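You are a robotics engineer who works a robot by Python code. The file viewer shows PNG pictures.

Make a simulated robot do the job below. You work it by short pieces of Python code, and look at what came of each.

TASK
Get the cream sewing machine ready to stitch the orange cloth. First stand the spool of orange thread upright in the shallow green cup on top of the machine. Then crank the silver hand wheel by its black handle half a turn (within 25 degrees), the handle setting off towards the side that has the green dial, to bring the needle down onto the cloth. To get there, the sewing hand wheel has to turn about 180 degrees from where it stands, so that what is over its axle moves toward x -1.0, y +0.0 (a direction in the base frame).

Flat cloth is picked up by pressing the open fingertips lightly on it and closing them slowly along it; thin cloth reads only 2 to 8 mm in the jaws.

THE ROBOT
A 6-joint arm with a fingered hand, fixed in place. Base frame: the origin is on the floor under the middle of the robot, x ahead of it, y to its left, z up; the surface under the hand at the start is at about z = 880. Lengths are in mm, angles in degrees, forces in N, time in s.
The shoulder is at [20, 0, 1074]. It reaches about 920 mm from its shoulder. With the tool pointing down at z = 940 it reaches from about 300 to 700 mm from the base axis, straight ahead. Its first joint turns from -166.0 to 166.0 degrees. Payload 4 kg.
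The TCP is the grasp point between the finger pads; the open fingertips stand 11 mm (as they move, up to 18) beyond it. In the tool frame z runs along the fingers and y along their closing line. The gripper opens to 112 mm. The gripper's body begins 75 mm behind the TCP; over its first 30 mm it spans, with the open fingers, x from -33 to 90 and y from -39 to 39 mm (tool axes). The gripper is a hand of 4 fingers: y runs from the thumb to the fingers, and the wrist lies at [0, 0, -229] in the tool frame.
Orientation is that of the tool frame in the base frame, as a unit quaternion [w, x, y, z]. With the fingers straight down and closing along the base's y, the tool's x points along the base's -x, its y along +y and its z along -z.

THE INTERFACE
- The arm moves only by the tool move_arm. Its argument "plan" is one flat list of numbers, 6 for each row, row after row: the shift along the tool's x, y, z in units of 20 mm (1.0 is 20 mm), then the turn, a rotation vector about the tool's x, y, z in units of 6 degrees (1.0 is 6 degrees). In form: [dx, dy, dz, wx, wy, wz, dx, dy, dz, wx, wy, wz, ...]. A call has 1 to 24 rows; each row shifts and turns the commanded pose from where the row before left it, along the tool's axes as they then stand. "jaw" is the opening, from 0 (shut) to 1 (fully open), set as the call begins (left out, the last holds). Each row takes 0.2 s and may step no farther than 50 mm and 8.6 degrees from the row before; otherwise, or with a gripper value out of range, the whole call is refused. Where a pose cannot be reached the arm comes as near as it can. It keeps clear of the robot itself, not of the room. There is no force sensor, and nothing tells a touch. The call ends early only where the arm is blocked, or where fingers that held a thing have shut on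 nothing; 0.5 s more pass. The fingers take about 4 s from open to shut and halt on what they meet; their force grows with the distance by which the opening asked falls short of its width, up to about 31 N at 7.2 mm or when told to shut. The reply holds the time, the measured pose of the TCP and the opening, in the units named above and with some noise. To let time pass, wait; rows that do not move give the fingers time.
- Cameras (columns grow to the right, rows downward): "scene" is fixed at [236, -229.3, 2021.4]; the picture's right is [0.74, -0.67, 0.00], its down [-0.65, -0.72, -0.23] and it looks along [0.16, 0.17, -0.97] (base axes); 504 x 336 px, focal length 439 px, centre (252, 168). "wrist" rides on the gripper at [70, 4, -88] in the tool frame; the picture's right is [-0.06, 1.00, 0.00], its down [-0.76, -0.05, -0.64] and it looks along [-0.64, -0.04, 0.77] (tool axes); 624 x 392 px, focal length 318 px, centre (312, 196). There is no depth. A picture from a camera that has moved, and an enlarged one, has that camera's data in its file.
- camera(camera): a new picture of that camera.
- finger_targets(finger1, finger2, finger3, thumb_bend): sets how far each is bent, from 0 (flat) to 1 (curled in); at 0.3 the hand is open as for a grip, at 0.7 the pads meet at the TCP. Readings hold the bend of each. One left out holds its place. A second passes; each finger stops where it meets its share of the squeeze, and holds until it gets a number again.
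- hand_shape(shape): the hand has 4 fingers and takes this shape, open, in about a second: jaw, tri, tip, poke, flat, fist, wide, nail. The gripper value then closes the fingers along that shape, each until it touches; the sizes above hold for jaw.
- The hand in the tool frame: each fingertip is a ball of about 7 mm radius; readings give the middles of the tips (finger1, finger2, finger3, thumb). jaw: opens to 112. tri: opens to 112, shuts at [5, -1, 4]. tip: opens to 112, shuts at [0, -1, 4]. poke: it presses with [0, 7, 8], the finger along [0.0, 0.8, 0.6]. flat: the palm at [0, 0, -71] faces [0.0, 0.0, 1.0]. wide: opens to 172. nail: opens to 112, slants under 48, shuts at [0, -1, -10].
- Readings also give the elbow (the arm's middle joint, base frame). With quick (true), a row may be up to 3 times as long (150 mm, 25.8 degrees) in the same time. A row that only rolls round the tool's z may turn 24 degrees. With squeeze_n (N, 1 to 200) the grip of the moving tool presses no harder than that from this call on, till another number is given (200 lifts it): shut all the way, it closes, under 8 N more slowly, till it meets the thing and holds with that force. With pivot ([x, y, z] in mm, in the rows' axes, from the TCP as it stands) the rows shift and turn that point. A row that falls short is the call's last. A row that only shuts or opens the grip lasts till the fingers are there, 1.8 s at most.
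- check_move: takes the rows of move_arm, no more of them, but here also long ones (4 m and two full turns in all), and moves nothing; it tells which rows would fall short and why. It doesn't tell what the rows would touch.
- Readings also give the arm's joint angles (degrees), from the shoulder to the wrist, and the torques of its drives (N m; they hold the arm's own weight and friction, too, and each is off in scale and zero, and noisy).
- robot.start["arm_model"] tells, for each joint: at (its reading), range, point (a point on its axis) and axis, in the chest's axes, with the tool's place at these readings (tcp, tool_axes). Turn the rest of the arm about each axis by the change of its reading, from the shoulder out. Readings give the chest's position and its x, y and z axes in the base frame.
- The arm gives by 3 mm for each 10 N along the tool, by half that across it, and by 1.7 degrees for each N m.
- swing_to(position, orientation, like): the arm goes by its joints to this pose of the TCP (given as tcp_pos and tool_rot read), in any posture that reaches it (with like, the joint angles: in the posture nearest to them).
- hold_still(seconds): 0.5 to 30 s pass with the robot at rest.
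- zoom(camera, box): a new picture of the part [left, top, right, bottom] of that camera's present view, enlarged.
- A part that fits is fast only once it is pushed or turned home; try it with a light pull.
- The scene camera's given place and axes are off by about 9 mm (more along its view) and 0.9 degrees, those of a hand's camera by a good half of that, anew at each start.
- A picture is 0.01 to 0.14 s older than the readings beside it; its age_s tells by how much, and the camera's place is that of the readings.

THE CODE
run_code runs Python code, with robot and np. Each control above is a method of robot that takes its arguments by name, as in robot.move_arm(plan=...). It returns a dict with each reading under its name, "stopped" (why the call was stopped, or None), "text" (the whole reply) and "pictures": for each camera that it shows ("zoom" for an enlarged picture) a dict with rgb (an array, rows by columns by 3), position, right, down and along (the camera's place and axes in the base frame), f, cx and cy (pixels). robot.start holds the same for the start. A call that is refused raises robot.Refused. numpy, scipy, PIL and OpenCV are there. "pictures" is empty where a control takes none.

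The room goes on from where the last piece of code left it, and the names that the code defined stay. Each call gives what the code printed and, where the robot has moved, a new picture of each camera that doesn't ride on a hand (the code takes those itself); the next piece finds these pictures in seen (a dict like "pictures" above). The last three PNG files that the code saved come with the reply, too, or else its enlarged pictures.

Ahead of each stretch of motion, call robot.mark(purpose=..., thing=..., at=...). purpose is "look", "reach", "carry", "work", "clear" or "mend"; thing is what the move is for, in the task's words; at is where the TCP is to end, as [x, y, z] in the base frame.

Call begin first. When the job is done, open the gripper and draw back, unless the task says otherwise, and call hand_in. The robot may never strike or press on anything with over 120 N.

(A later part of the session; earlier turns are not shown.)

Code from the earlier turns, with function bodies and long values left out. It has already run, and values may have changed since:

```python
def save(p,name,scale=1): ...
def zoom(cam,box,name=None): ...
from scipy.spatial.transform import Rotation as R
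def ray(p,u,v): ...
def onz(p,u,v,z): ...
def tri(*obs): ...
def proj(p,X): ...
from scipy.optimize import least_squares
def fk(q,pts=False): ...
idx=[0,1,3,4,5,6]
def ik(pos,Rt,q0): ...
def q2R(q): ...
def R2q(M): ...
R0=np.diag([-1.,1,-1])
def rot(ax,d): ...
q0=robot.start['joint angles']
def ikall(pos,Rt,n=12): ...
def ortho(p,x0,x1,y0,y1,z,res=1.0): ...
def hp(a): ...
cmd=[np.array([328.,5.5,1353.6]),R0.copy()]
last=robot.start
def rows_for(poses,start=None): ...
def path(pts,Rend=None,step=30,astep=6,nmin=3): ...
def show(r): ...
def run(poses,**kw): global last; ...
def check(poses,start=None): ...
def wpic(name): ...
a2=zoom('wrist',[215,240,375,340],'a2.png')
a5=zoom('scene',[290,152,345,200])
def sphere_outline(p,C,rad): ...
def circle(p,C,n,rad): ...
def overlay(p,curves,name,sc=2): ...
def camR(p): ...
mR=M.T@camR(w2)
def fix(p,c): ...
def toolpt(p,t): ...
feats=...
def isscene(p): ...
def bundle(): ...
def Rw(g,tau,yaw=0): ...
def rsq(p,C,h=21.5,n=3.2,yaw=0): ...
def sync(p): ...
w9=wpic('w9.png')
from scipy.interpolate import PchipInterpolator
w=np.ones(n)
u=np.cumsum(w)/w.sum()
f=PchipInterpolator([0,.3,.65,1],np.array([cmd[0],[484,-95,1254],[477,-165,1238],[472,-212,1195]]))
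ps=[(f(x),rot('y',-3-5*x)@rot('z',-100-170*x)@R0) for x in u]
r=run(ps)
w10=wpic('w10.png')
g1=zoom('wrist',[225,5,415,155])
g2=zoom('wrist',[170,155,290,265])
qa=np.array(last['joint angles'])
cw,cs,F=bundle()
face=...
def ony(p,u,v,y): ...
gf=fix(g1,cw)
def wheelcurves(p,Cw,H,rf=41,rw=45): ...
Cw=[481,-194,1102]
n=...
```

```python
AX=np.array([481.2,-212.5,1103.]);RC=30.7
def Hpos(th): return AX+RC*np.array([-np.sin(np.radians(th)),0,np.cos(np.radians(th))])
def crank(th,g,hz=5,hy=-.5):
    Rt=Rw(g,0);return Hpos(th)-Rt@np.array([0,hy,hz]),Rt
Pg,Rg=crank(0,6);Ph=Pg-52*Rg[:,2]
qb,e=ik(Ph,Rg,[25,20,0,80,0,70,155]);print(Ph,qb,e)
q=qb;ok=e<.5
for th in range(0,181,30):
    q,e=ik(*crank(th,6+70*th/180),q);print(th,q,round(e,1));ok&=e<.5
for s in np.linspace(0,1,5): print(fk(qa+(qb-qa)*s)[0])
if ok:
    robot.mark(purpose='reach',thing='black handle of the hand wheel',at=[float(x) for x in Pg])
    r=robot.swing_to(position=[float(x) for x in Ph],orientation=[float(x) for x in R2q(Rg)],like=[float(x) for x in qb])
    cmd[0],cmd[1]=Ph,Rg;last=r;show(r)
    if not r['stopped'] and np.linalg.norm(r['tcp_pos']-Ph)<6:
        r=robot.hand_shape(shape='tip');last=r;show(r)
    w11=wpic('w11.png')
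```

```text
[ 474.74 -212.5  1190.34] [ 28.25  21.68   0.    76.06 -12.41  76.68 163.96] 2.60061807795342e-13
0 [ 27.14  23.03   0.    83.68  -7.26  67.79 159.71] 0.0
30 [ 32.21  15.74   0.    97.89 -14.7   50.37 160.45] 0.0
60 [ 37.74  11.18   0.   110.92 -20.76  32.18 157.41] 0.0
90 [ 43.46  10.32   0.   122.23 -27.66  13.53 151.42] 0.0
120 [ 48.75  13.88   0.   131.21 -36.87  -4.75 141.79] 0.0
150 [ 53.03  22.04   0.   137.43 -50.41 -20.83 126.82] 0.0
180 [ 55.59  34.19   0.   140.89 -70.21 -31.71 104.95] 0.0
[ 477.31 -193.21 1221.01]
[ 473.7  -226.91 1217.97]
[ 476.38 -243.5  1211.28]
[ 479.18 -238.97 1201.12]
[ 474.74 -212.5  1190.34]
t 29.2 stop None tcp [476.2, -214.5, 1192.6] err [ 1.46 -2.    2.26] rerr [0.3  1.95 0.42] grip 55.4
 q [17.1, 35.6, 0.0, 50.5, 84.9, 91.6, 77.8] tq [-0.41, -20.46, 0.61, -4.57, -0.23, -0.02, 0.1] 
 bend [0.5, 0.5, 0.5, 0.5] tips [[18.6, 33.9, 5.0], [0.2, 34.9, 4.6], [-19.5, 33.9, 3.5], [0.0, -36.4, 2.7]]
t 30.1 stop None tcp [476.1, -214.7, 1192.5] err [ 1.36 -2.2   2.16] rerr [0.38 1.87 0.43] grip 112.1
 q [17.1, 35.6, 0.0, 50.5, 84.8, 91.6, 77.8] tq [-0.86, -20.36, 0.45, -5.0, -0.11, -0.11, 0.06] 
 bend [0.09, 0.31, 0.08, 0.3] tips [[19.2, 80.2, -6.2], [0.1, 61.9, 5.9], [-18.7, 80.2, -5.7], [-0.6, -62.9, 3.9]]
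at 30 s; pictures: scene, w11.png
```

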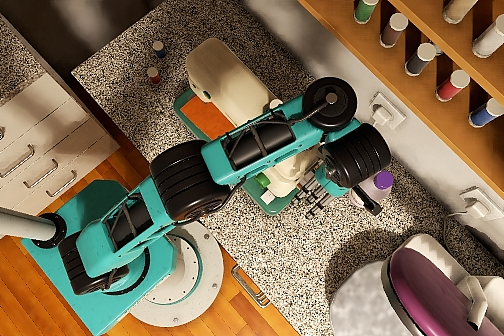

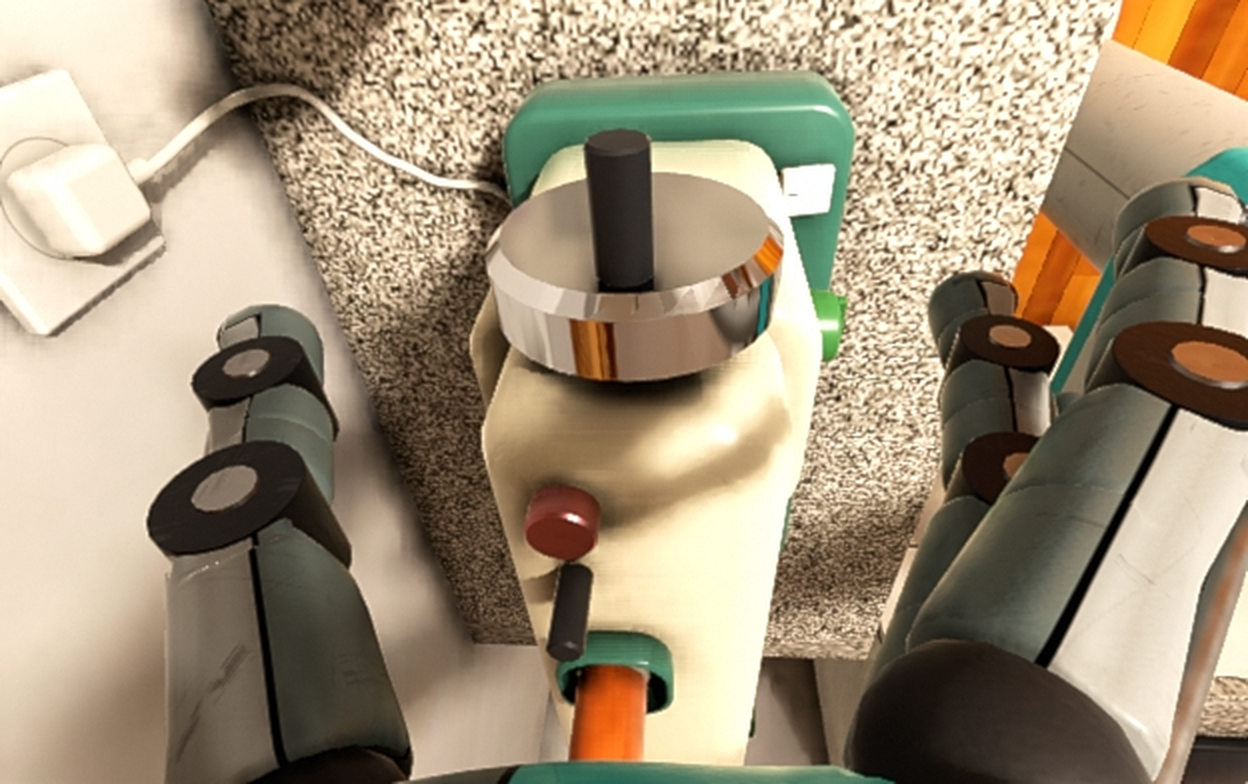

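```python
cmd[1]=q2R(last['tool_rot']);sync(w11);qa=np.array(last['joint angles'])
print(last['text'])
def jac(q):
    p0,r0=fk(q);J=[]
    for i in idx:
        d=np.array(q,float);d[i]+=.01;p,r=fk(d);J.append(np.r_[(p-p0)/300,R.from_matrix(r@r0.T).as_rotvec()]/np.radians(.01))
    return np.array(J).T
print('det now',np.linalg.det(jac(qa)),'det goal',np.linalg.det(jac(qb)),'start',np.linalg.det(jac(q0)))
def ik5(pos,g,j5,q):
    ii=[0,1,3,5,6]
    def f(x):
        qq=np.zeros(7);qq[ii]=x[:5];qq[4]=j5;p,r=fk(qq);return np.r_[p-pos,R.from_matrix(r@Rw(g,x[5]).T).as_rotvec()*200]
    s=least_squares(f,np.r_[np.array(q)[ii],0]);qq=np.zeros(7);qq[ii]=s.x[:5];qq[4]=j5;return qq,s.x[5]
for g in(4,8,14):
    q=qa
    print('g',g)
    for j5 in(84,75,60,45,30,15,0,-10):
        q,tau=ik5(cmd[0],g,j5,q);print('  ',q.round(0),round(tau,1),round(np.linalg.det(jac(q)),2))
```

```text
clock: 30.1
tcp_pos: [476.1, -214.7, 1192.5]
tool_rot: [-0.028, 0.709, -0.704, 0.023]
grip_width: 112.1
shape: tip
bend: [0.09, 0.31, 0.08, 0.3]
fingertips: [[19.2, 80.2, -6.2], [0.1, 61.9, 5.9], [-18.7, 80.2, -5.7], [-0.6, -62.9, 3.9]]
joint angles: [17.1, 35.6, 0.0, 50.5, 84.8, 91.6, 77.8]
joint torques: [-0.86, -20.36, 0.45, -5.0, -0.11, -0.11, 0.06]
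elbow: [263.5, -73.5, 1365.3]
chest position: [-0.9, -0.1, 1075.0]
chest axes: [[1.0, 0.0, 0.0], [0.0, 1.0, 0.0], [0.0, 0.0, 1.0]]
det now 0.4022011359063391 det goal -0.3960482761024409 start 0.3325339543323307
g 4
   [17. 36.  0. 51. 84. 92. 79.] 0.9 0.41
   [21. 36.  0. 51. 75. 99. 84.] 7.8 0.51
   [ 31.  45.   0.  42.  60. 127.  89.] 35.3 0.85
   [ 37.  75.   0. -17.  45. 168. 112.] 56.7 -1.05
   [ 33.  73.   0. -31.  30. 155. 129.] 30.1 -1.37
   [ 29.  74.   0. -42.  15. 151. 143.] 12.8 -1.56
   [ 25.  76.   0. -49.   0. 149. 155.] -1.9 -1.64
   [ 23.  77.   0. -53. -10. 149. 162.] -11.0 -1.65
g 8
   [ 23.  37.   0.  49.  84. 104.  73.] 12.2 0.61
   [ 27.  39.   0.  47.  75. 114.  77.] 21.6 0.74
   [ 36.  51.   0.  39.  60. 144.  80.] 53.5 0.96
   [ 37.  76.   0. -22.  45. 166. 112.] 52.7 -1.19
   [ 33.  75.   0. -37.  30. 155. 129.] 27.3 -1.47
   [ 29.  76.   0. -47.  15. 150. 143.] 10.5 -1.61
   [ 25.  77.   0. -54.   0. 148. 155.] -3.7 -1.66
   [ 23.  78.   0. -58. -10. 148. 162.] -12.5 -1.65
g 14
   [ 29.  40.   0.  48.  84. 120.  64.] 26.2 0.82
   [ 33.  43.   0.  47.  75. 129.  68.] 36.9 0.94
   [ 38.  55.   0.  41.  60. 155.  70.] 66.6 1.05
   [ 37.  65.   0.  49.  45. 181.  58.] 108.4 1.38
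   [ 34.  67.   0.  62.  30. 191.  44.] 135.3 1.81
   [ 29.  67.   0.  73.  15. 196.  34.] 155.8 2.04
   [ 25.  65.   0.  81.   0. 198.  24.] 173.5 2.12
   [ 22.  64.   0.  86. -10. 199.  19.] -175.5 2.11
at 30 s; pictures: none, as the robot has not moved
```

```python
Rh=Rw(13,0,5);Ph=Hpos(0)-58*Rh[:,2]
qb,e=ik(Ph,Rh,[25,20,0,80,0,70,155]);print(Ph,qb,e,ik(Ph,Rh,qa))
zmin=1e9
for s in np.linspace(0,1,9):
    p,Rt=fk(qa+(qb-qa)*s);tp=np.array([p+Rt@t for t in last['fingertips']]);print(p,tp[:,2].min(),tp[:,1].max());zmin=min(zmin,tp[:,2].min())
if e<.5 and zmin>1165:
    robot.mark(purpose='mend',thing='black handle of the hand wheel',at=[float(x) for x in Ph])
    try:
        r=robot.swing_to(position=[float(x) for x in Ph],orientation=[float(x) for x in R2q(Rh)],like=[float(x) for x in qb])
        cmd[0],cmd[1]=Ph,Rh;last=r;show(r);print(r['text'])
        w12=wpic('w12.png')
    except robot.Refused as ex: print(ex)
```

```text
[ 468.15 -212.5  1190.21] [ 31.09  17.09   0.    84.09 -17.1   66.71 160.33] 4.812805651925336e-13 (array([18.61, 35.33,  0.  , 48.91, 84.  , 94.22, 72.33]), np.float64(29.47787679017727))
[ 476.33 -214.52 1192.9 ] 1182.6256648537833 -196.33082095327757
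[ 468.01 -236.97 1195.78] 1187.8945035250897 -219.43327851607086
[ 463.82 -255.   1197.78] 1191.0432423499087 -238.2401622065768
[ 463.09 -267.24 1198.55] 1191.7390814675903 -251.45127037859524
[ 464.81 -272.52 1197.98] 1189.9718044781607 -257.882469200061
[ 467.68 -269.96 1196.25] 1186.0911285202283 -256.53818267452243
[ 470.22 -259.06 1193.85] 1180.8150185215416 -246.7077294300702
[ 470.88 -239.77 1191.51] 1175.2038493156324 -228.07991457057312
[ 468.15 -212.5  1190.21] 1170.5951428009073 -200.86106428517834
t 30.9 stop None tcp [474.6, -216.8, 1198.1] err [ 6.45 -4.3   7.89] rerr [ 2.16  7.98 -0.54] grip 112.1
 q [18.2, 35.3, 0.0, 50.4, 84.8, 93.4, 73.0] tq [-0.91, -19.72, 0.64, -4.99, -0.15, -0.06, 0.11] 
 bend [0.02, 0.3, 0.02, 0.3] tips [[18.4, 85.5, -10.1], [0.1, 61.9, 5.9], [-19.1, 85.6, -10.0], [0.0, -64.0, 3.4]]
clock: 30.9
tcp_pos: [474.6, -216.8, 1198.1]
tool_rot: [-0.043, 0.732, -0.68, 0.02]
grip_width: 112.1
shape: tip
bend: [0.02, 0.3, 0.02, 0.3]
fingertips: [[18.4, 85.5, -10.1], [0.1, 61.9, 5.9], [-19.1, 85.6, -10.0], [0.0, -64.0, 3.4]]
joint angles: [18.2, 35.3, 0.0, 50.4, 84.8, 93.4, 73.0]
joint torques: [-0.91, -19.72, 0.64, -4.99, -0.15, -0.06, 0.11]
elbow: [263.6, -77.3, 1368.2]
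chest position: [-1.0, -0.1, 1075.0]
chest axes: [[1.0, 0.0, 0.0001], [0.0, 1.0, 0.0], [-0.0001, 0.0, 1.0]]
at 31 s; pictures: scene, w12.png
```

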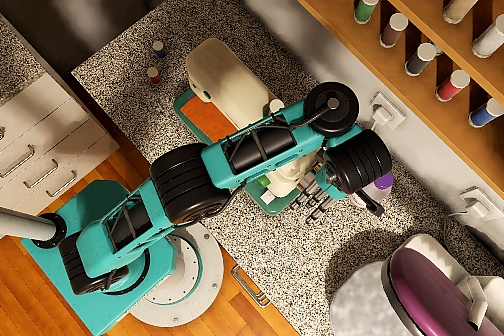

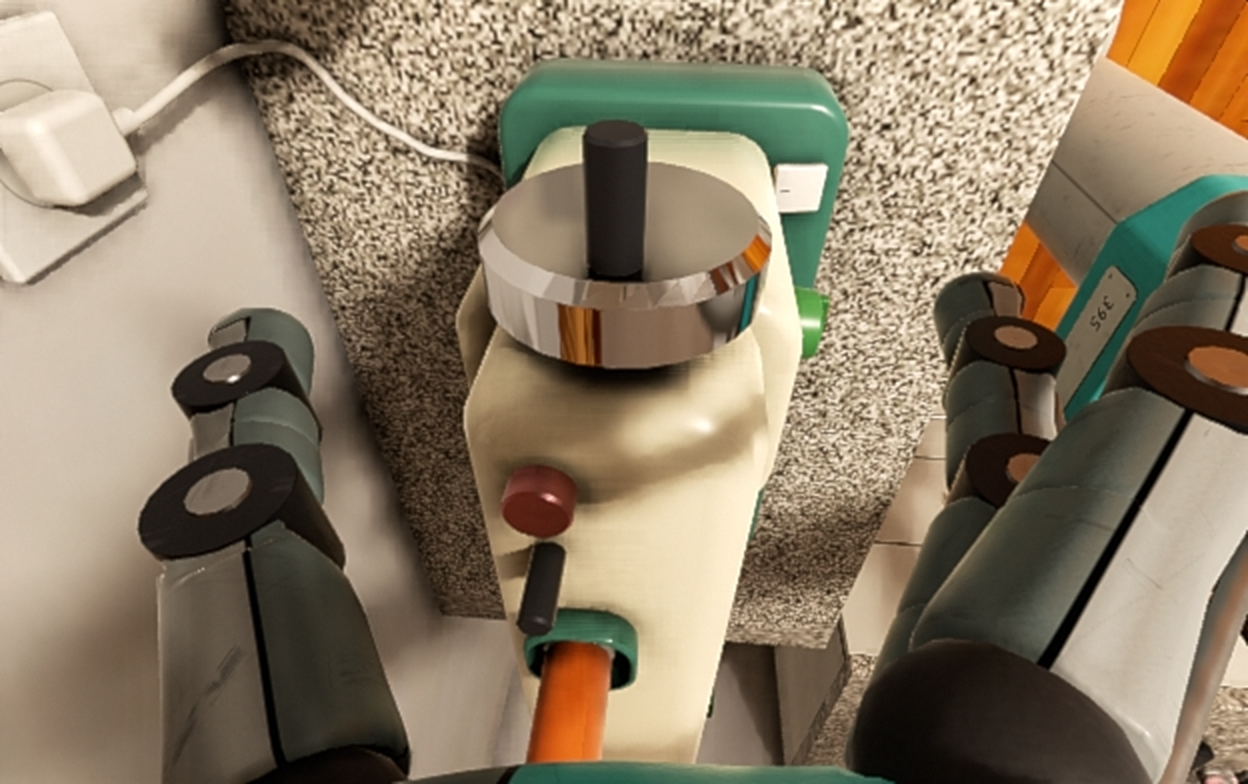

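```python
cmd[1]=q2R(last['tool_rot']);sync(w12);qa=np.array(last['joint angles'])
print(robot.check_move(plan=[0,0,0,0,0,0])['text'])
print('meas',[(cmd[0]+cmd[1]@t).round(0) for t in last['fingertips']]);print('asked',[(Ph+Rh@t).round(0) for t in last['fingertips']])
def ik56(pos,j5,j6,yaw=0):
    def mk(x): return np.array([x[0],x[1],0,x[2],j5,j6,x[3]])
    def f(x):
        p,r=fk(mk(x));return np.r_[p-pos,R.from_matrix(r@Rw(x[4],x[5],yaw).T).as_rotvec()*200]
    s=least_squares(f,[22,30,60,155-j5,0,0]);return mk(s.x),s.x[4],s.x[5]
for j5 in(84,70,55,40,25,10,0,-10,-25):
    o=[]
    for j6 in(65,72,79,86,93,100):
        q,g,tau=ik56(cmd[0],j5,j6);o.append('%d:(%5.1f,%5.1f)%5.2f'%(j6,g,tau,np.linalg.det(jac(q))))
    print('%3d'%j5,' '.join(o))
```

```text
every row is in reach
fingertips at the last pose, as now bent (base frame): [[384.0, -239.0, 1181.0], [409.0, -218.0, 1171.0], [381.0, -201.0, 1180.0], [531.0, -207.0, 1202.0]]
meas [array([ 390., -241., 1200.]), array([ 414., -221., 1186.]), array([ 387., -204., 1201.]), array([ 538., -212., 1200.])]
asked [array([ 384., -238., 1181.]), array([ 409., -218., 1171.]), array([ 381., -201., 1180.]), array([ 531., -207., 1201.])]
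 84 65:( -2.9,-24.7)-0.21 72:( -1.1,-17.9)-0.03 79:(  0.8,-11.3) 0.14 86:(  2.8, -4.9) 0.29 93:(  4.9,  1.5) 0.42 100:(  7.1,  7.9) 0.54
 70 65:( -0.5,-23.5)-0.39 72:( -0.2,-17.1)-0.18 79:(  0.4,-10.7) 0.02 86:(  1.3, -4.2) 0.20 93:(  2.3,  2.2) 0.37 100:(  3.6,  8.7) 0.51
 55 65:(  2.8,-21.0)-0.53 72:(  1.5,-15.3)-0.32 79:(  0.7, -9.5)-0.11 86:(  0.2, -3.5) 0.09 93:(  0.0,  2.6) 0.28 100:(  0.1,  8.8) 0.44
 40 65:(  6.1,-17.5)-0.62 72:(  3.6,-12.8)-0.42 79:(  1.5, -7.8)-0.21 86:( -0.2, -2.6)-0.00 93:( -1.8,  2.7) 0.19 100:( -3.1,  8.2) 0.37
 25 65:(  9.1,-13.5)-0.67 72:(  5.7, -9.8)-0.49 79:(  2.6, -5.8)-0.28 86:( -0.3, -1.7)-0.08 93:( -3.0,  2.6) 0.12 100:( -5.6,  7.0) 0.30
 10 65:( 11.7, -9.2)-0.70 72:(  7.7, -6.5)-0.52 79:(  3.7, -3.7)-0.32 86:( -0.1, -0.7)-0.12 93:( -3.9,  2.3) 0.08 100:( -7.5,  5.3) 0.26
  0 65:( 13.2, -6.2)-0.71 72:(  8.8, -4.2)-0.53 79:(  4.5, -2.1)-0.33 86:(  0.2, -0.1)-0.13 93:( -4.1,  2.0) 0.07 100:( -8.4,  4.0) 0.25
-10 65:( 14.5, -3.1)-0.70 72:(  9.9, -1.8)-0.52 79:(  5.2, -0.6)-0.32 86:(  0.5,  0.5)-0.12 93:( -4.2,  1.5) 0.08 100:( -8.9,  2.4) 0.26
-25 65:( 16.2,  1.6)-0.67 72:( 11.2,  1.8)-0.49 79:(  6.2,  1.7)-0.28 86:(  1.1,  1.3)-0.08 93:( -4.0,  0.7) 0.12 100:( -9.0, -0.1) 0.30
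at 31 s; pictures: scene
```

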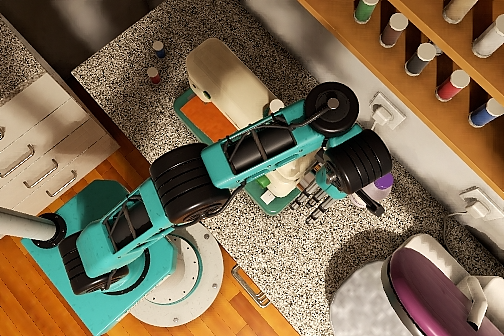

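```python
cmd[0],cmd[1]=Ph.copy(),Rh.copy()
P1=np.array([475,-215,1197.])
def unwind(g1,t1,t2,n2=3,n1=5):
    ps=[((Ph+P1)/2,Rw(8,.7,5)),(P1,Rw(3,2,5))]
    for s in np.arange(1,n1+1)/n1: ps.append((P1,Rw(3+(g1-3)*s,2+(t1-2)*s,5)))
    for s in np.arange(1,n2+1)/n2: ps.append((P1+s*np.array([-1,2,-10]),Rw(g1+(9-g1)*s,t1+(t2-t1)*s,5-3*s)))
    return ps
tail=[crank(0,8)]+[crank(th,8+68*th/180) for th in(45,90,135,180)]
for g1 in(-4,-6,-8):
    for t1 in(1,2,3):
        o=[]
        for t2 in(0,-2,-4):
            tx=robot.check_move(plan=rows_for(unwind(g1,t1,t2)+tail))['text'].split('\n')[0]
            o.append('OK' if tx.startswith('every') else tx[:60])
        print(g1,t1,o)
```

```text
-4 1 ['OK', 'OK', 'OK']
-4 2 ['OK', 'OK', 'OK']
-4 3 ['would fall short: row 7 (row 7: joint 6 at its end (1 is at ', 'would fall short: row 7 (row 7: joint 6 at its end (1 is at ', 'would fall short: row 7 (row 7: joint 6 at its end (1 is at ']
-6 1 ['OK', 'OK', 'would fall short: row 8, 9 (row 8: joint 6 at its end (1 is ']
-6 2 ['OK', 'OK', 'OK']
-6 3 ['would fall short: row 6, 7 (row 6: joint 6 at its end (1 is ', 'would fall short: row 6, 7 (row 6: joint 6 at its end (1 is ', 'would fall short: row 6, 7 (row 6: joint 6 at its end (1 is ']
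-8 1 ['OK', 'OK', 'would fall short: row 8, 9, 10 (row 8: joint 6 at its end (1']
-8 2 ['OK', 'OK', 'OK']
-8 3 ['would fall short: row 5, 6, 9, 10, 11, 12, 13, 14, 15 (row 5', 'would fall short: row 5, 6 (row 5: joint 6 at its end (1 is ', 'would fall short: row 5, 6 (row 5: joint 6 at its end (1 is ']
at 31 s; pictures: scene
```

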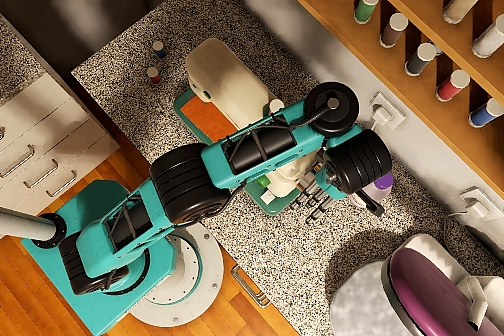

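```python
ps=unwind(-4,1.5,-1.5,n1=6)
def okay(ps):
    tx=robot.check_move(plan=rows_for(ps))['text'].split('\n')[0];print(tx);return tx.startswith('every')
if okay(ps+tail):
    robot.mark(purpose='mend',thing='black handle of the hand wheel',at=[float(x) for x in ps[-1][0]])
    r=run(ps,jaw=0.33)
    w13=wpic('w13.png');print(toolpt(w13,[0,0,0]),cmd[0])
    h1=zoom('wrist',[200,50,420,200]);hf=fix(h1,cw)
    Cw=[481.2,-194.2,1103]
    overlay(hf,wheelcurves(hf,Cw,[481.2,-229,1133.7],40.3,45),'h1.png')
```

```text
every row is in reach
t 33.5 stop None tcp [474.3, -212.7, 1191.6] err [0.3 0.3 4.6] rerr [1.35 5.86 1.64] grip 37.5
 q [16.8, 35.3, 0.0, 51.6, 83.8, 90.9, 76.0] tq [-0.99, -20.75, 0.52, -4.77, -0.18, -0.18, 0.08] 
 bend [0.03, 0.57, 0.03, 0.57] tips [[19.2, 84.6, -9.0], [0.3, 24.8, 3.8], [-18.5, 85.7, -9.6], [0.2, -27.1, 2.6]]
[ 475.62 -213.69 1190.62] [ 474. -213. 1187.]
None (392, 624, 3) {'position': array([ 470.1, -283.7, 1279.1]), 'right': array([-1.  ,  0.  , -0.06]), 'down': array([-0.03,  0.77,  0.64]), 'along': array([ 0.04,  0.64, -0.77]), 'f': 831.4, 'cx': 317.2, 'cy': 381.5, 'age_s': 0.032}
at 33 s; pictures: scene, w13.png, h1.png
```

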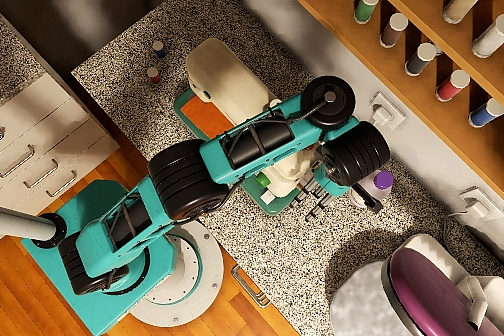

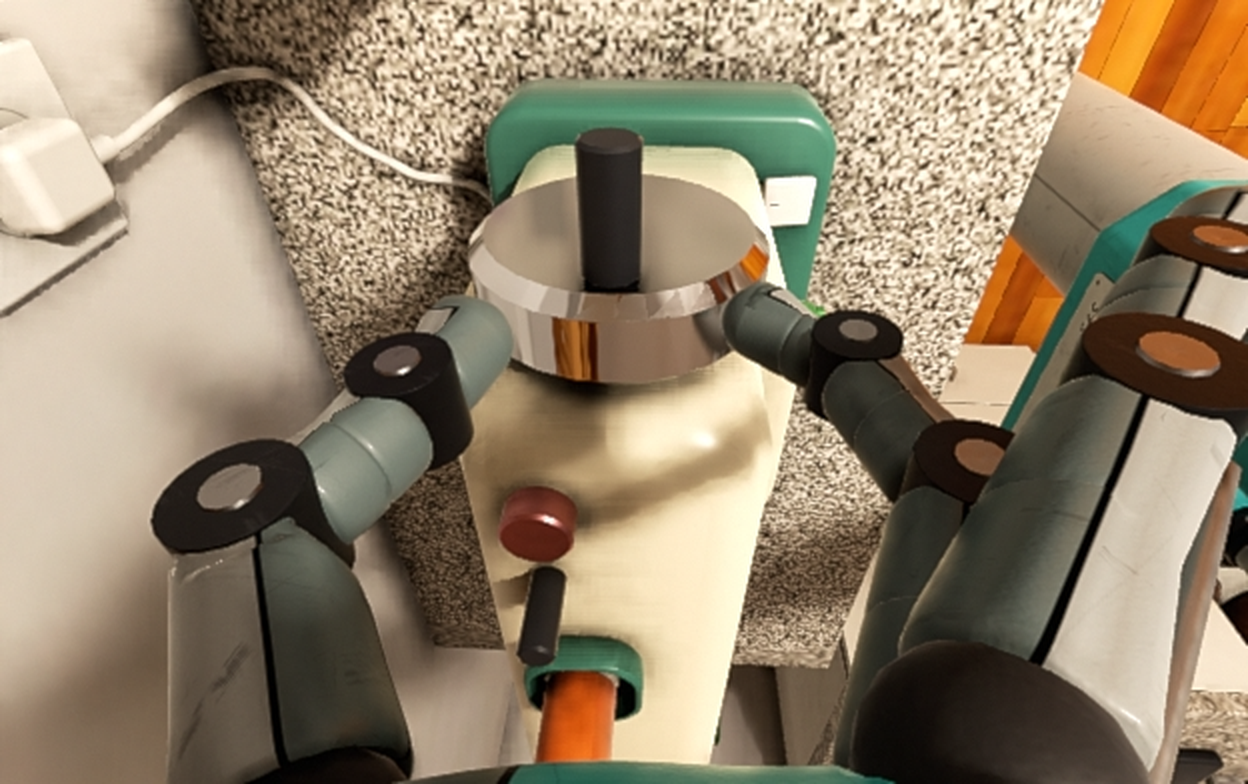

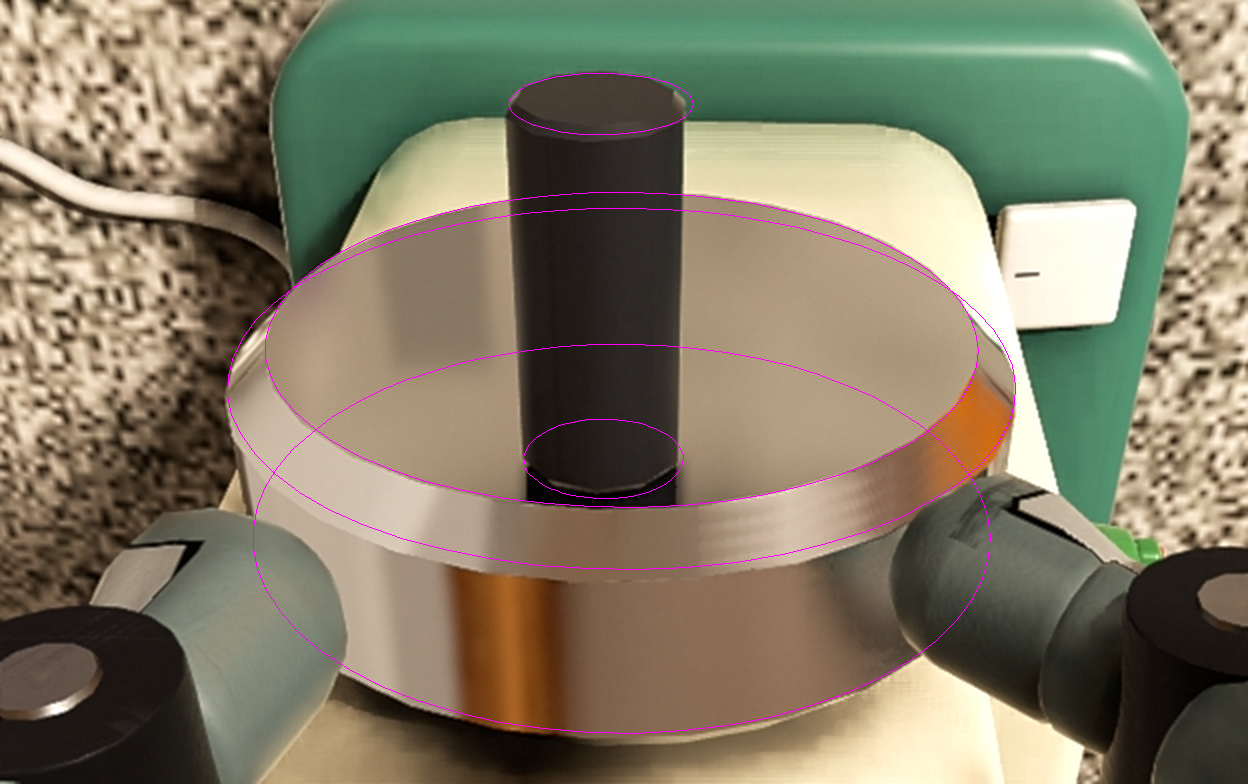

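```python
print(robot.check_move(plan=[0,0,0,0,0,0])['text']);print([(cmd[0]+cmd[1]@t).round(0) for t in last['fingertips']])
P2=np.array([440,-213,1208.])
def inplane(P,a,yaw=3):
    az=np.arctan2(P[1],P[0]-20);ax=np.array([np.sin(az),-np.cos(az),0])
    return R.from_rotvec(ax*np.radians(a)).as_matrix()@Rw(0,0,yaw)
R2=inplane(P2,-11);print(R2[:,2],ik(P2,R2,[25,20,0,60,0,100,150]))
ps1=path([P2],R2,astep=4.5)+[(P2,R2)]
P3=np.array([473,-212.5,1180.])
ps2=[(P2+(P3-P2)*s,inplane(P2+(P3-P2)*s,-11+20*s)) for s in(.15,.45,.8,1)]
print(ik(*ps2[-1],[25,20,0,60,0,70,150]))
if okay(ps1+ps2+tail):
    robot.mark(purpose='mend',thing='black handle of the hand wheel',at=[float(x) for x in P3])
    r=run(ps1)
    if abs(r['joint angles'][4])<12: r=run(ps2)
```

```text
every row is in reach
fingertips at the last pose, as now bent (base frame): [[389.0, -234.0, 1181.0], [450.0, -214.0, 1178.0], [388.0, -196.0, 1180.0], [501.0, -212.0, 1188.0]]
[array([ 390., -235., 1183.]), array([ 450., -214., 1179.]), array([ 387., -197., 1183.]), array([ 501., -212., 1189.])]
[-0.17  0.09 -0.98] (array([ 26.9 ,  27.49,   0.  ,  63.67,  -0.01,  99.84, 150.1 ]), np.float64(2.5232081963598263e-13))
(array([ 25.14,  19.  ,   0.  ,  82.44,  -0.02,  69.57, 151.87]), np.float64(1.6740558274402712e-13))
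would fall short: row 5 (row 5: the arm can't take that pose from this posture; short by 7.0 mm and 4.0 degrees; another posture of the arm reaches the last pose)
at 33 s; pictures: scene
```

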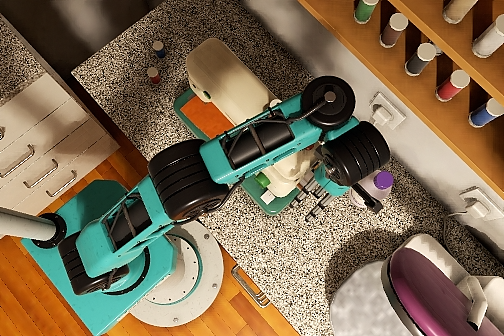

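```python
qa=np.array(last['joint angles']);q2,_=ik(P2,R2,[25,20,0,60,0,100,150])
pa=np.array([475,-213.5,1191.]);ps1=[]
S=[0,.08,.2,.35,.5,.65,.8,.92,1]
for k,s in enumerate(S):
    P=pa+(P2-pa)*s
    q,g,tau=ik56(P,80*(1-s),[94,97][k] if k<2 else 99.5,3);ps1.append((P,Rw(g,tau,3)))
    print(q.round(0),round(g,1),round(tau,1),round(np.linalg.det(jac(q)),2),fk(q,True)[2][5])
ps1.append(ps1[-1])
rw=np.array(rows_for(ps1+ps2)).reshape(-1,6);print(np.linalg.norm(rw[:,3:],axis=1)*6)
if okay(ps1+ps2+tail):
    robot.mark(purpose='mend',thing='black handle of the hand wheel',at=[float(x) for x in P3])
    r=run(ps1)
    if abs(r['joint angles'][4])<12: r=run(ps2)
```

```text
[18. 35.  0. 52. 80. 94. 79.] 3.4 3.0 0.43 [ 461.5  -225.69 1419.08]
[20. 35.  0. 53. 74. 97. 84.] 2.7 6.2 0.46 [ 461.49 -238.11 1419.58]
[ 21.  34.   0.  54.  64. 100.  92.] 0.8 8.8 0.47 [ 464.65 -248.6  1420.45]
[ 22.  32.   0.  57.  52. 100. 103.] -1.9 8.8 0.41 [ 470.36 -248.59 1422.89]
[ 23.  31.   0.  59.  40. 100. 114.] -4.4 8.5 0.35 [ 474.76 -246.99 1425.14]
[ 24.  30.   0.  61.  28. 100. 125.] -6.4 7.7 0.3 [ 477.68 -243.98 1427.34]
[ 25.  29.   0.  62.  16. 100. 136.] -8.1 6.7 0.26 [ 478.97 -239.7  1429.59]
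[ 26.  28.   0.  63.   6. 100. 145.] -9.1 5.6 0.24 [ 478.79 -235.49 1431.47]
[ 27.  27.   0.  64.   0. 100. 151.] -9.6 4.8 0.24 [ 478.05 -232.34 1432.78]
[7.27 3.21 3.25 2.78 2.48 2.19 1.96 1.45 0.93 0.   2.78 6.   7.   4.  ]
would fall short: row 2, 3, 4, 5, 6, 7, 8, 9, 10 (row 2: joint 6 at its end (1 is at the shoulder); short by 3.0 mm and 3.0 degrees; another posture of the arm reaches the last pose)
at 33 s; pictures: scene
```

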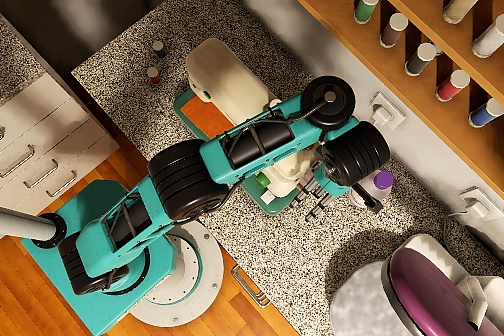

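```python
print(last['text'])
robot.mark(purpose='mend',thing='black handle of the hand wheel',at=[float(x) for x in P3])
r=run(ps1[:1]);print(r['text'])
print(okay(ps1[1:]),okay(ps1[1:]+ps2+tail))
```

```text
clock: 33.5
tcp_pos: [474.3, -212.7, 1191.6]
tool_rot: [-0.019, 0.728, -0.685, 0.02]
grip_width: 37.5
shape: tip
bend: [0.03, 0.57, 0.03, 0.57]
fingertips: [[19.2, 84.6, -9.0], [0.3, 24.8, 3.8], [-18.5, 85.7, -9.6], [0.2, -27.1, 2.6]]
joint angles: [16.8, 35.3, 0.0, 51.6, 83.8, 90.9, 76.0]
joint torques: [-0.99, -20.75, 0.52, -4.77, -0.18, -0.18, 0.08]
elbow: [264.5, -71.1, 1367.8]
joints allow a turn about the tool's z of: [10.0, -330.0]
chest position: [-0.9, -0.1, 1075.0]
chest axes: [[1.0, 0.0, 0.0], [0.0, 1.0, 0.0], [0.0, 0.0, 1.0]]
t 34.1 stop None tcp [474.7, -213.9, 1190.5] err [-0.3 -0.4 -0.5] rerr [-0.57 -0.52 -0.28] grip 37.4
 q [18.0, 35.9, 0.0, 50.7, 84.8, 93.6, 74.4] tq [-0.84, -20.84, 0.49, -4.88, -0.18, -0.16, 0.08] 
 bend [0.03, 0.57, 0.03, 0.57] tips [[19.2, 84.6, -9.0], [0.3, 24.8, 3.8], [-18.5, 85.7, -9.6], [0.2, -27.1, 2.6]]
clock: 34.1
tcp_pos: [474.7, -213.9, 1190.5]
tool_rot: [-0.039, 0.724, -0.689, 0.01]
grip_width: 37.4
shape: tip
bend: [0.03, 0.57, 0.03, 0.57]
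fingertips: [[19.2, 84.6, -9.0], [0.3, 24.8, 3.8], [-18.5, 85.7, -9.6], [0.2, -27.1, 2.6]]
joint angles: [18.0, 35.9, 0.0, 50.7, 84.8, 93.6, 74.4]
joint torques: [-0.84, -20.84, 0.49, -4.88, -0.18, -0.16, 0.08]
elbow: [268.9, -79.5, 1363.9]
joints allow a turn about the tool's z of: [0.0, -350.0]
chest position: [-0.8, -0.0, 1075.0]
chest axes: [[1.0, 0.0001, -0.0001], [-0.0001, 1.0, -0.0001], [0.0001, 0.0001, 1.0]]
every row is in reach
every row is in reach
True True
at 34 s; pictures: scene
```

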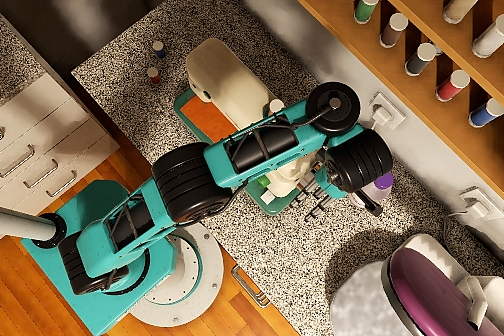

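```python
r=run(ps1[1:]);print(r['text'].split('elbow')[1])
if abs(r['joint angles'][4])<12 and okay(ps2+tail):
    r=run(ps2);print(r['text'].split('elbow')[1])
```

```text
t 36.1 stop None tcp [438.3, -211.8, 1205.6] err [-1.7  1.2 -2.4] rerr [-0.19 -0.72  0.08] grip 37.4
 q [26.7, 26.4, 0.0, 65.9, 1.4, 97.8, 149.2] tq [-1.15, -18.09, 0.44, -5.5, -0.04, -0.02, 0.07] 
 bend [0.03, 0.57, 0.03, 0.57] tips [[19.2, 84.6, -9.0], [0.3, 24.8, 3.8], [-18.5, 85.7, -9.6], [0.2, -27.1, 2.6]]
: [201.7, -94.0, 1406.0]
joints allow a turn about the tool's z of: [20.0, -320.0]
chest position: [-0.9, -0.1, 1075.0]
chest axes: [[1.0, 0.0, 0.0], [0.0, 1.0, 0.0], [0.0, 0.0, 1.0]]
every row is in reach
t 37.3 stop None tcp [471.7, -211.5, 1178.9] err [-1.3  1.  -1.1] rerr [-0.49 -0.89  0.09] grip 37.4
 q [25.1, 18.2, 0.0, 84.1, 0.0, 67.8, 151.9] tq [-0.26, -16.17, 0.5, -5.82, -0.14, -0.28, 0.11] 
 bend [0.03, 0.57, 0.03, 0.57] tips [[19.2, 84.6, -9.0], [0.3, 24.8, 3.8], [-18.5, 85.7, -9.6], [0.2, -27.1, 2.6]]
: [163.3, -66.0, 1431.6]
joints allow a turn about the tool's z of: [20.0, -320.0]
chest position: [-0.9, -0.1, 1075.0]
chest axes: [[1.0, 0.0, 0.0], [0.0, 1.0, 0.0], [0.0, 0.0, 1.0]]
at 37 s; pictures: scene
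```

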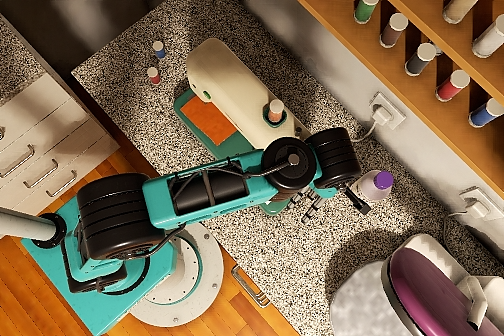

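```python
AX=np.array([481.4,-212.5,1103.])
Pg,Rg=crank(0,6)
ps=path([Pg+[0.6,-0.5,0.3]],Rg,step=13)
if okay(ps+tail[1:]):
    robot.mark(purpose='reach',thing='black handle of the hand wheel',at=[float(x) for x in Pg])
    r=run(ps)
def look(th,name,box=[150,40,470,300]):
    h=robot.zoom(camera='wrist',box=box)['pictures']['zoom'];hf=fix(h,cw);H=Hpos(th)
    overlay(hf,wheelcurves(hf,[AX[0],-194.2,AX[2]],[H[0],-229,H[2]],40.3,45),name,3)
    Mt=camR(h)@mR.T;T=toolpt(h,[0,0,0]);print('tcp by cam',T,'cmd',cmd[0],'handle in tool',Mt.T@(H-T));return hf
k1=look(0,'k1.png')
```

```text
every row is in reach
t 38.8 stop None tcp [479.8, -214.4, 1137.2] err [-1.18 -1.4  -1.72] rerr [-0.32 -0.49 -0.02] grip 37.4
 q [27.1, 22.8, 0.0, 84.3, -6.8, 66.8, 159.2] tq [-0.31, -17.16, 0.58, -6.02, -0.15, -0.14, 0.1] 
 bend [0.03, 0.57, 0.03, 0.57] tips [[19.2, 84.6, -9.0], [0.3, 24.8, 3.8], [-18.5, 85.7, -9.6], [0.2, -27.1, 2.6]]
tcp by cam [ 481.5  -212.59 1136.93] cmd [ 480.98 -213.   1138.92] handle in tool [-0.11  0.46  3.19]
at 39 s; pictures: scene, k1.png
```

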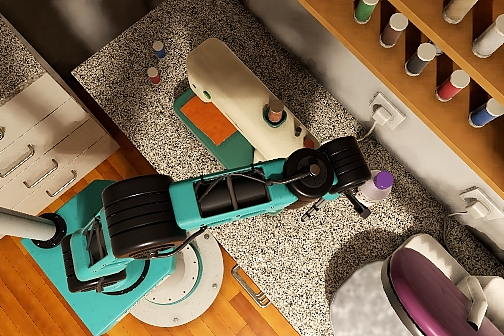

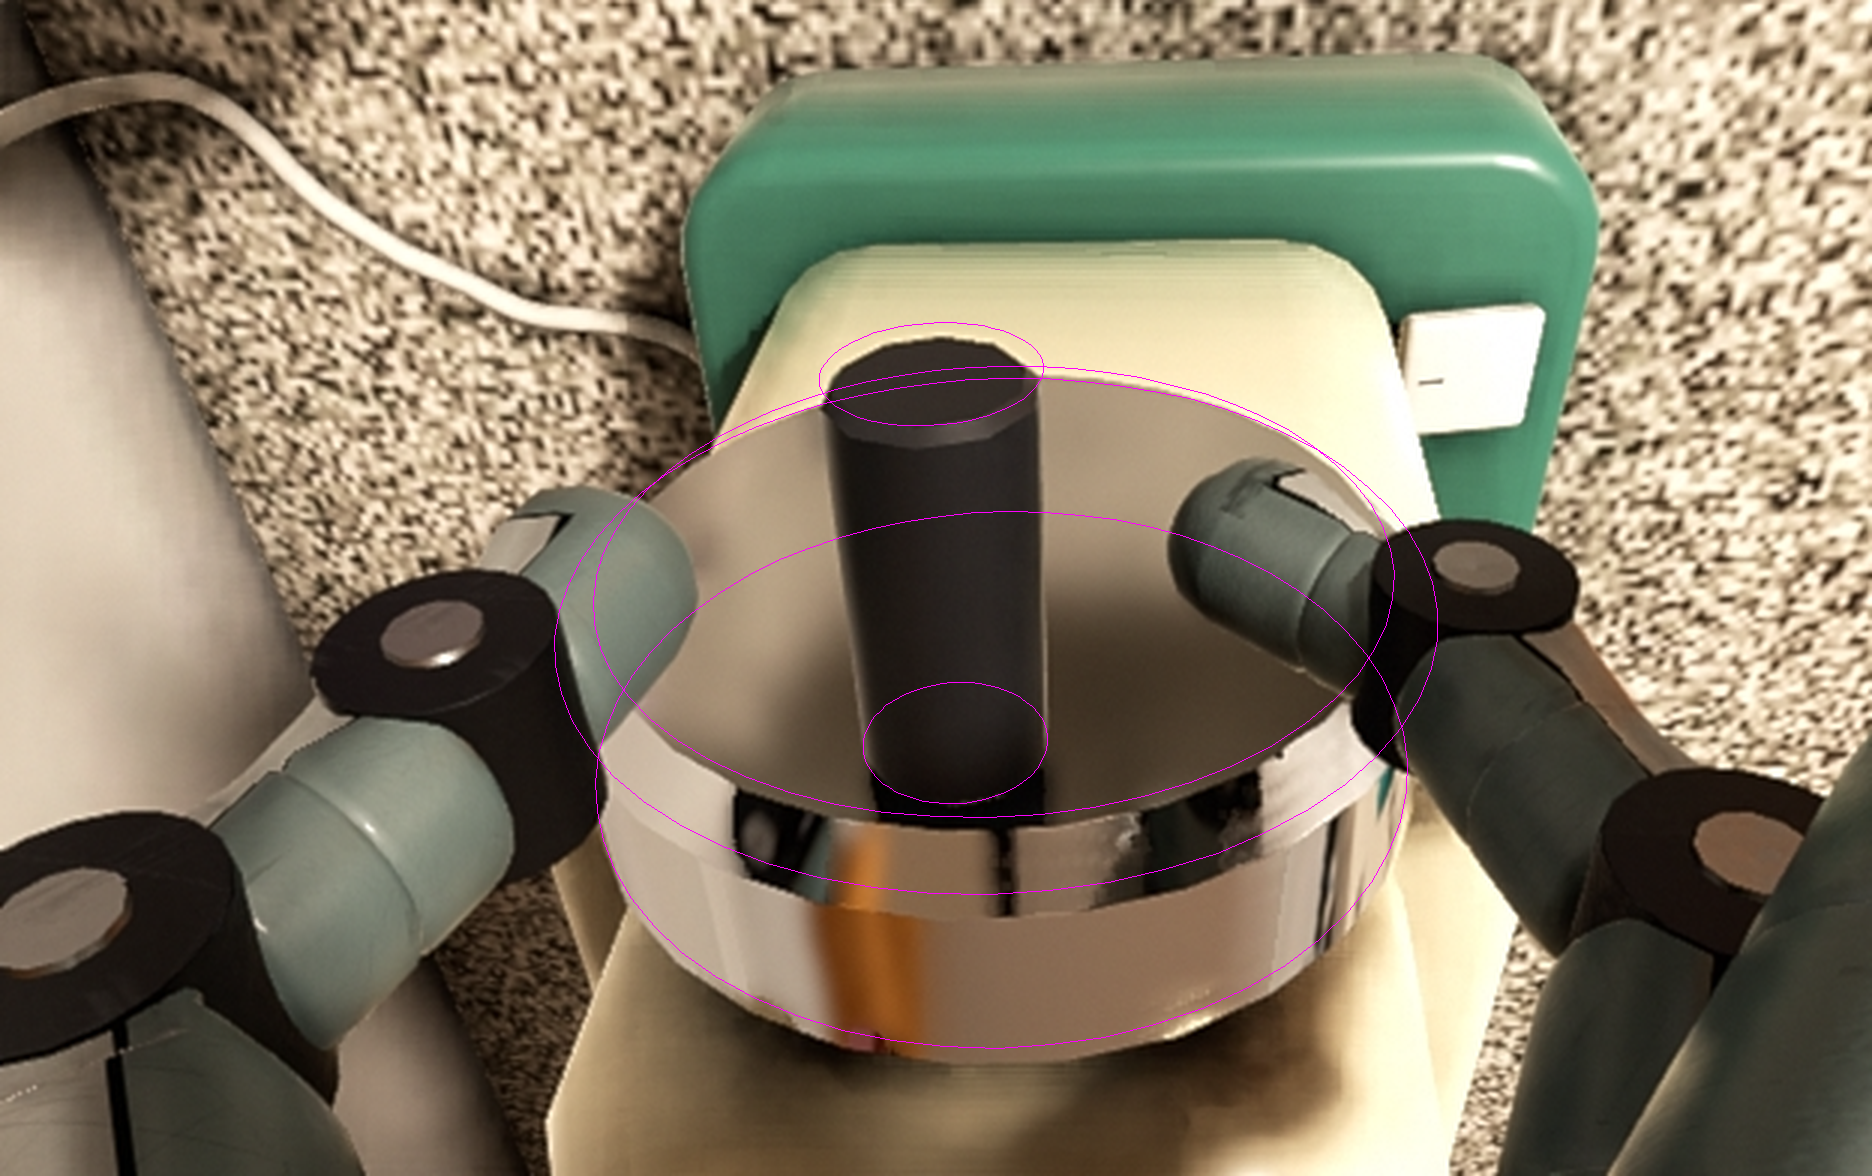

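```python
r=run([(cmd[0]+[0,0,1.2],cmd[1])]*3,jaw=0,squeeze_n=15)
k2=look(0,'k2.png')
```

```text
t 39.8 stop None tcp [481.6, -212.1, 1139.6] err [ 0.62  0.9  -0.52] rerr [-0.32 -0.49 -0.02] grip 16.6
 q [27.0, 22.8, 0.0, 84.0, -6.9, 67.1, 159.4] tq [-0.77, -17.36, 0.48, -5.85, -0.12, -0.34, 0.04] 
 bend [0.03, 0.64, 0.03, 0.64] tips [[19.2, 84.6, -9.0], [0.2, 14.7, 4.6], [-18.5, 85.7, -9.6], [0.8, -16.7, 2.2]]
tcp by cam [ 481.18 -212.31 1138.51] cmd [ 480.98 -213.   1140.12] handle in tool [0.17 0.32 4.81]
at 40 s; pictures: scene, k2.png
```

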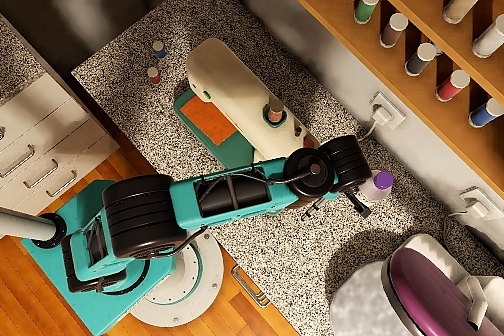

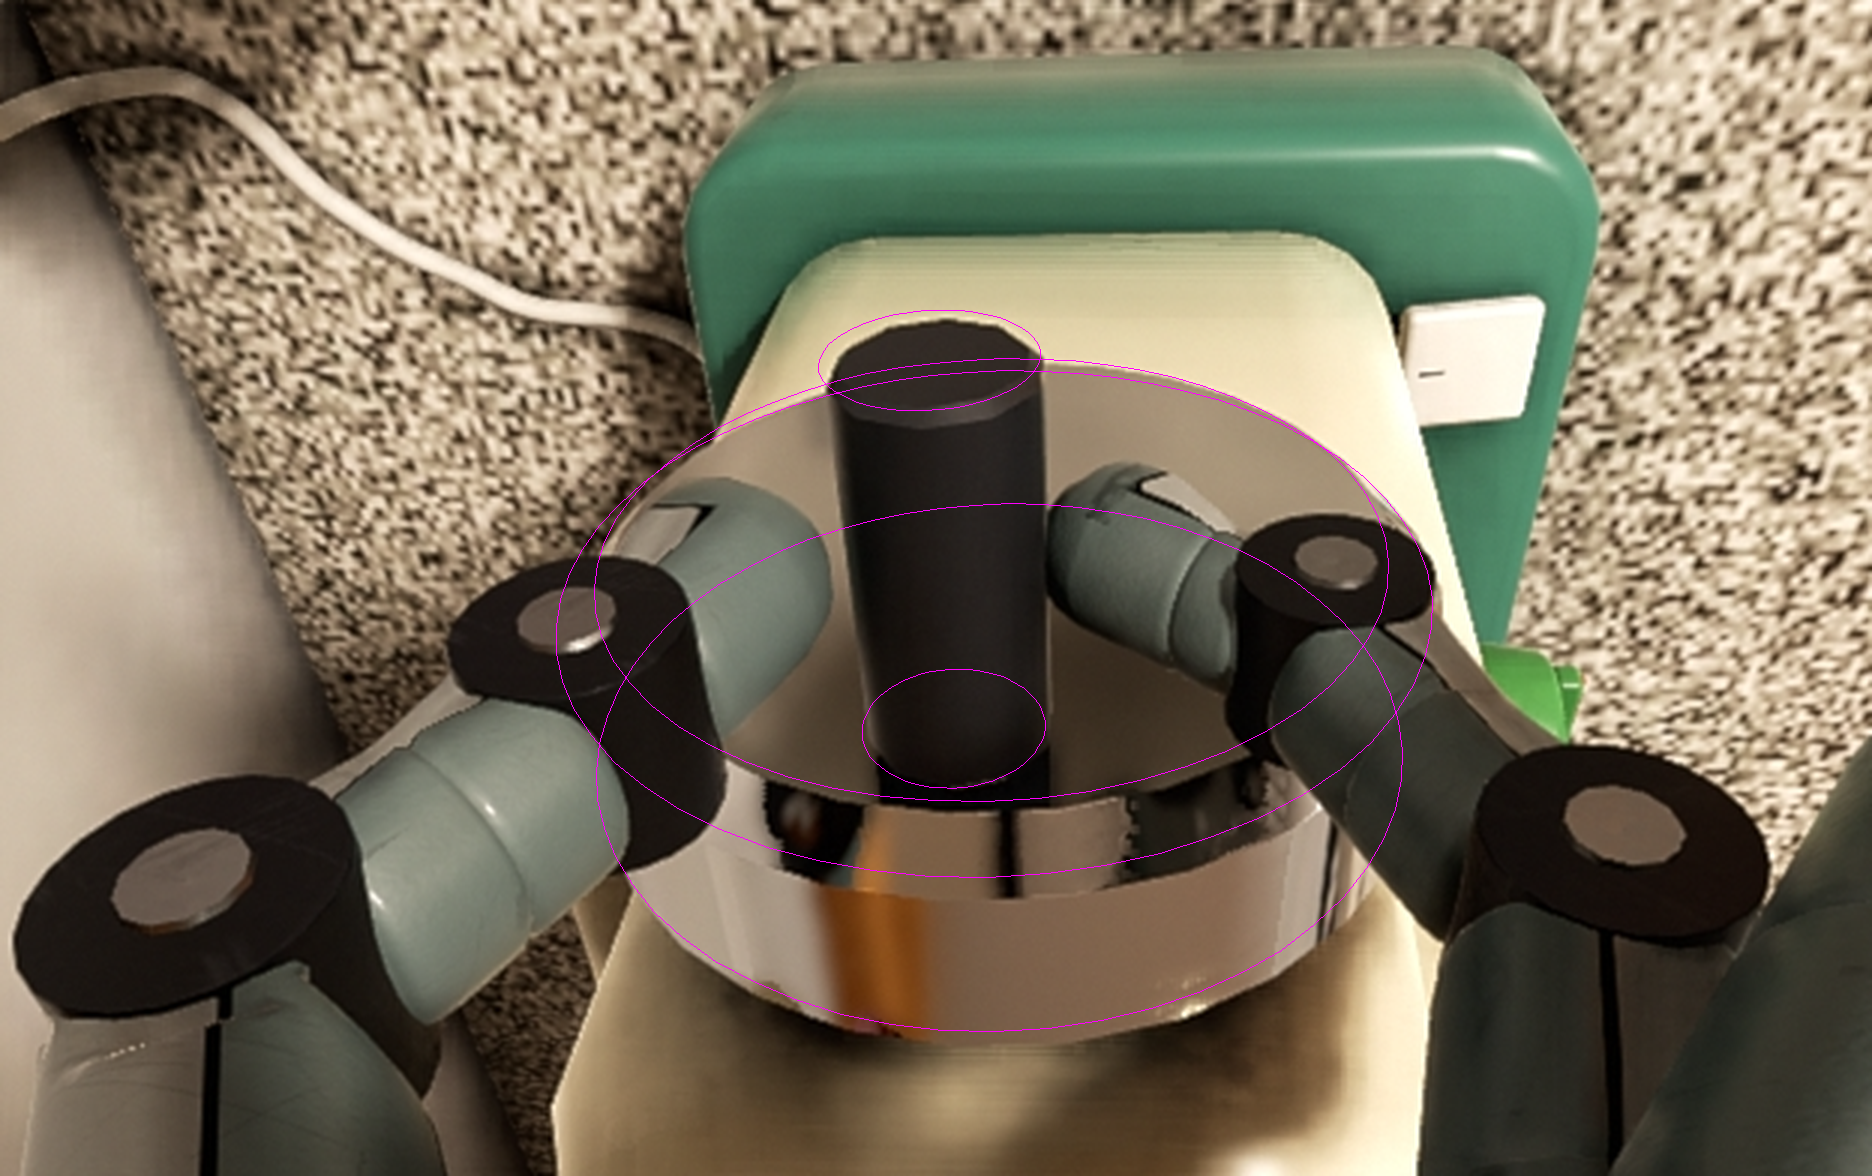

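```python
def gam(th): return 6+70*th/180
off=cmd[0]-crank(0,6,4.6,0)[0];print(off)
def cp(th,hz=4.6):
    P,Rt=crank(th,gam(th),hz,0);return (P+off,Rt)
ps=[cp(0)]*3+[cp(t) for t in(3,9,17,26,35,44,53,62,70,75)]
if okay(ps+[cp(120),cp(150),cp(183)]):
    robot.mark(purpose='work',thing='black handle of the hand wheel',at=[float(x) for x in cp(180)[0]])
    r=run(ps)
    k3=look(75,'k3.png',[120,40,470,330])
```

```text
[ 0.06 -0.5   1.85]
every row is in reach
t 43.0 stop None tcp [449.2, -213.9, 1118.2] err [ 0.04 -0.9   1.65] rerr [-0.44 -1.17  0.03] grip 11.9
 q [40.9, 9.8, 0.0, 117.3, -24.3, 21.6, 154.4] tq [-0.48, -10.34, 0.39, -5.79, -0.05, -1.12, 0.0] 
 bend [0.15, 0.65, 0.27, 0.66] tips [[19.2, 74.3, -0.9], [-0.2, 13.2, 5.4], [-19.4, 66.2, 2.7], [-0.3, -10.2, 1.2]]
tcp by cam [ 449.55 -212.63 1118.81] cmd [ 449.16 -213.   1116.55] handle in tool [-0.19  2.87  7.64]
at 43 s; pictures: scene, k3.png
```

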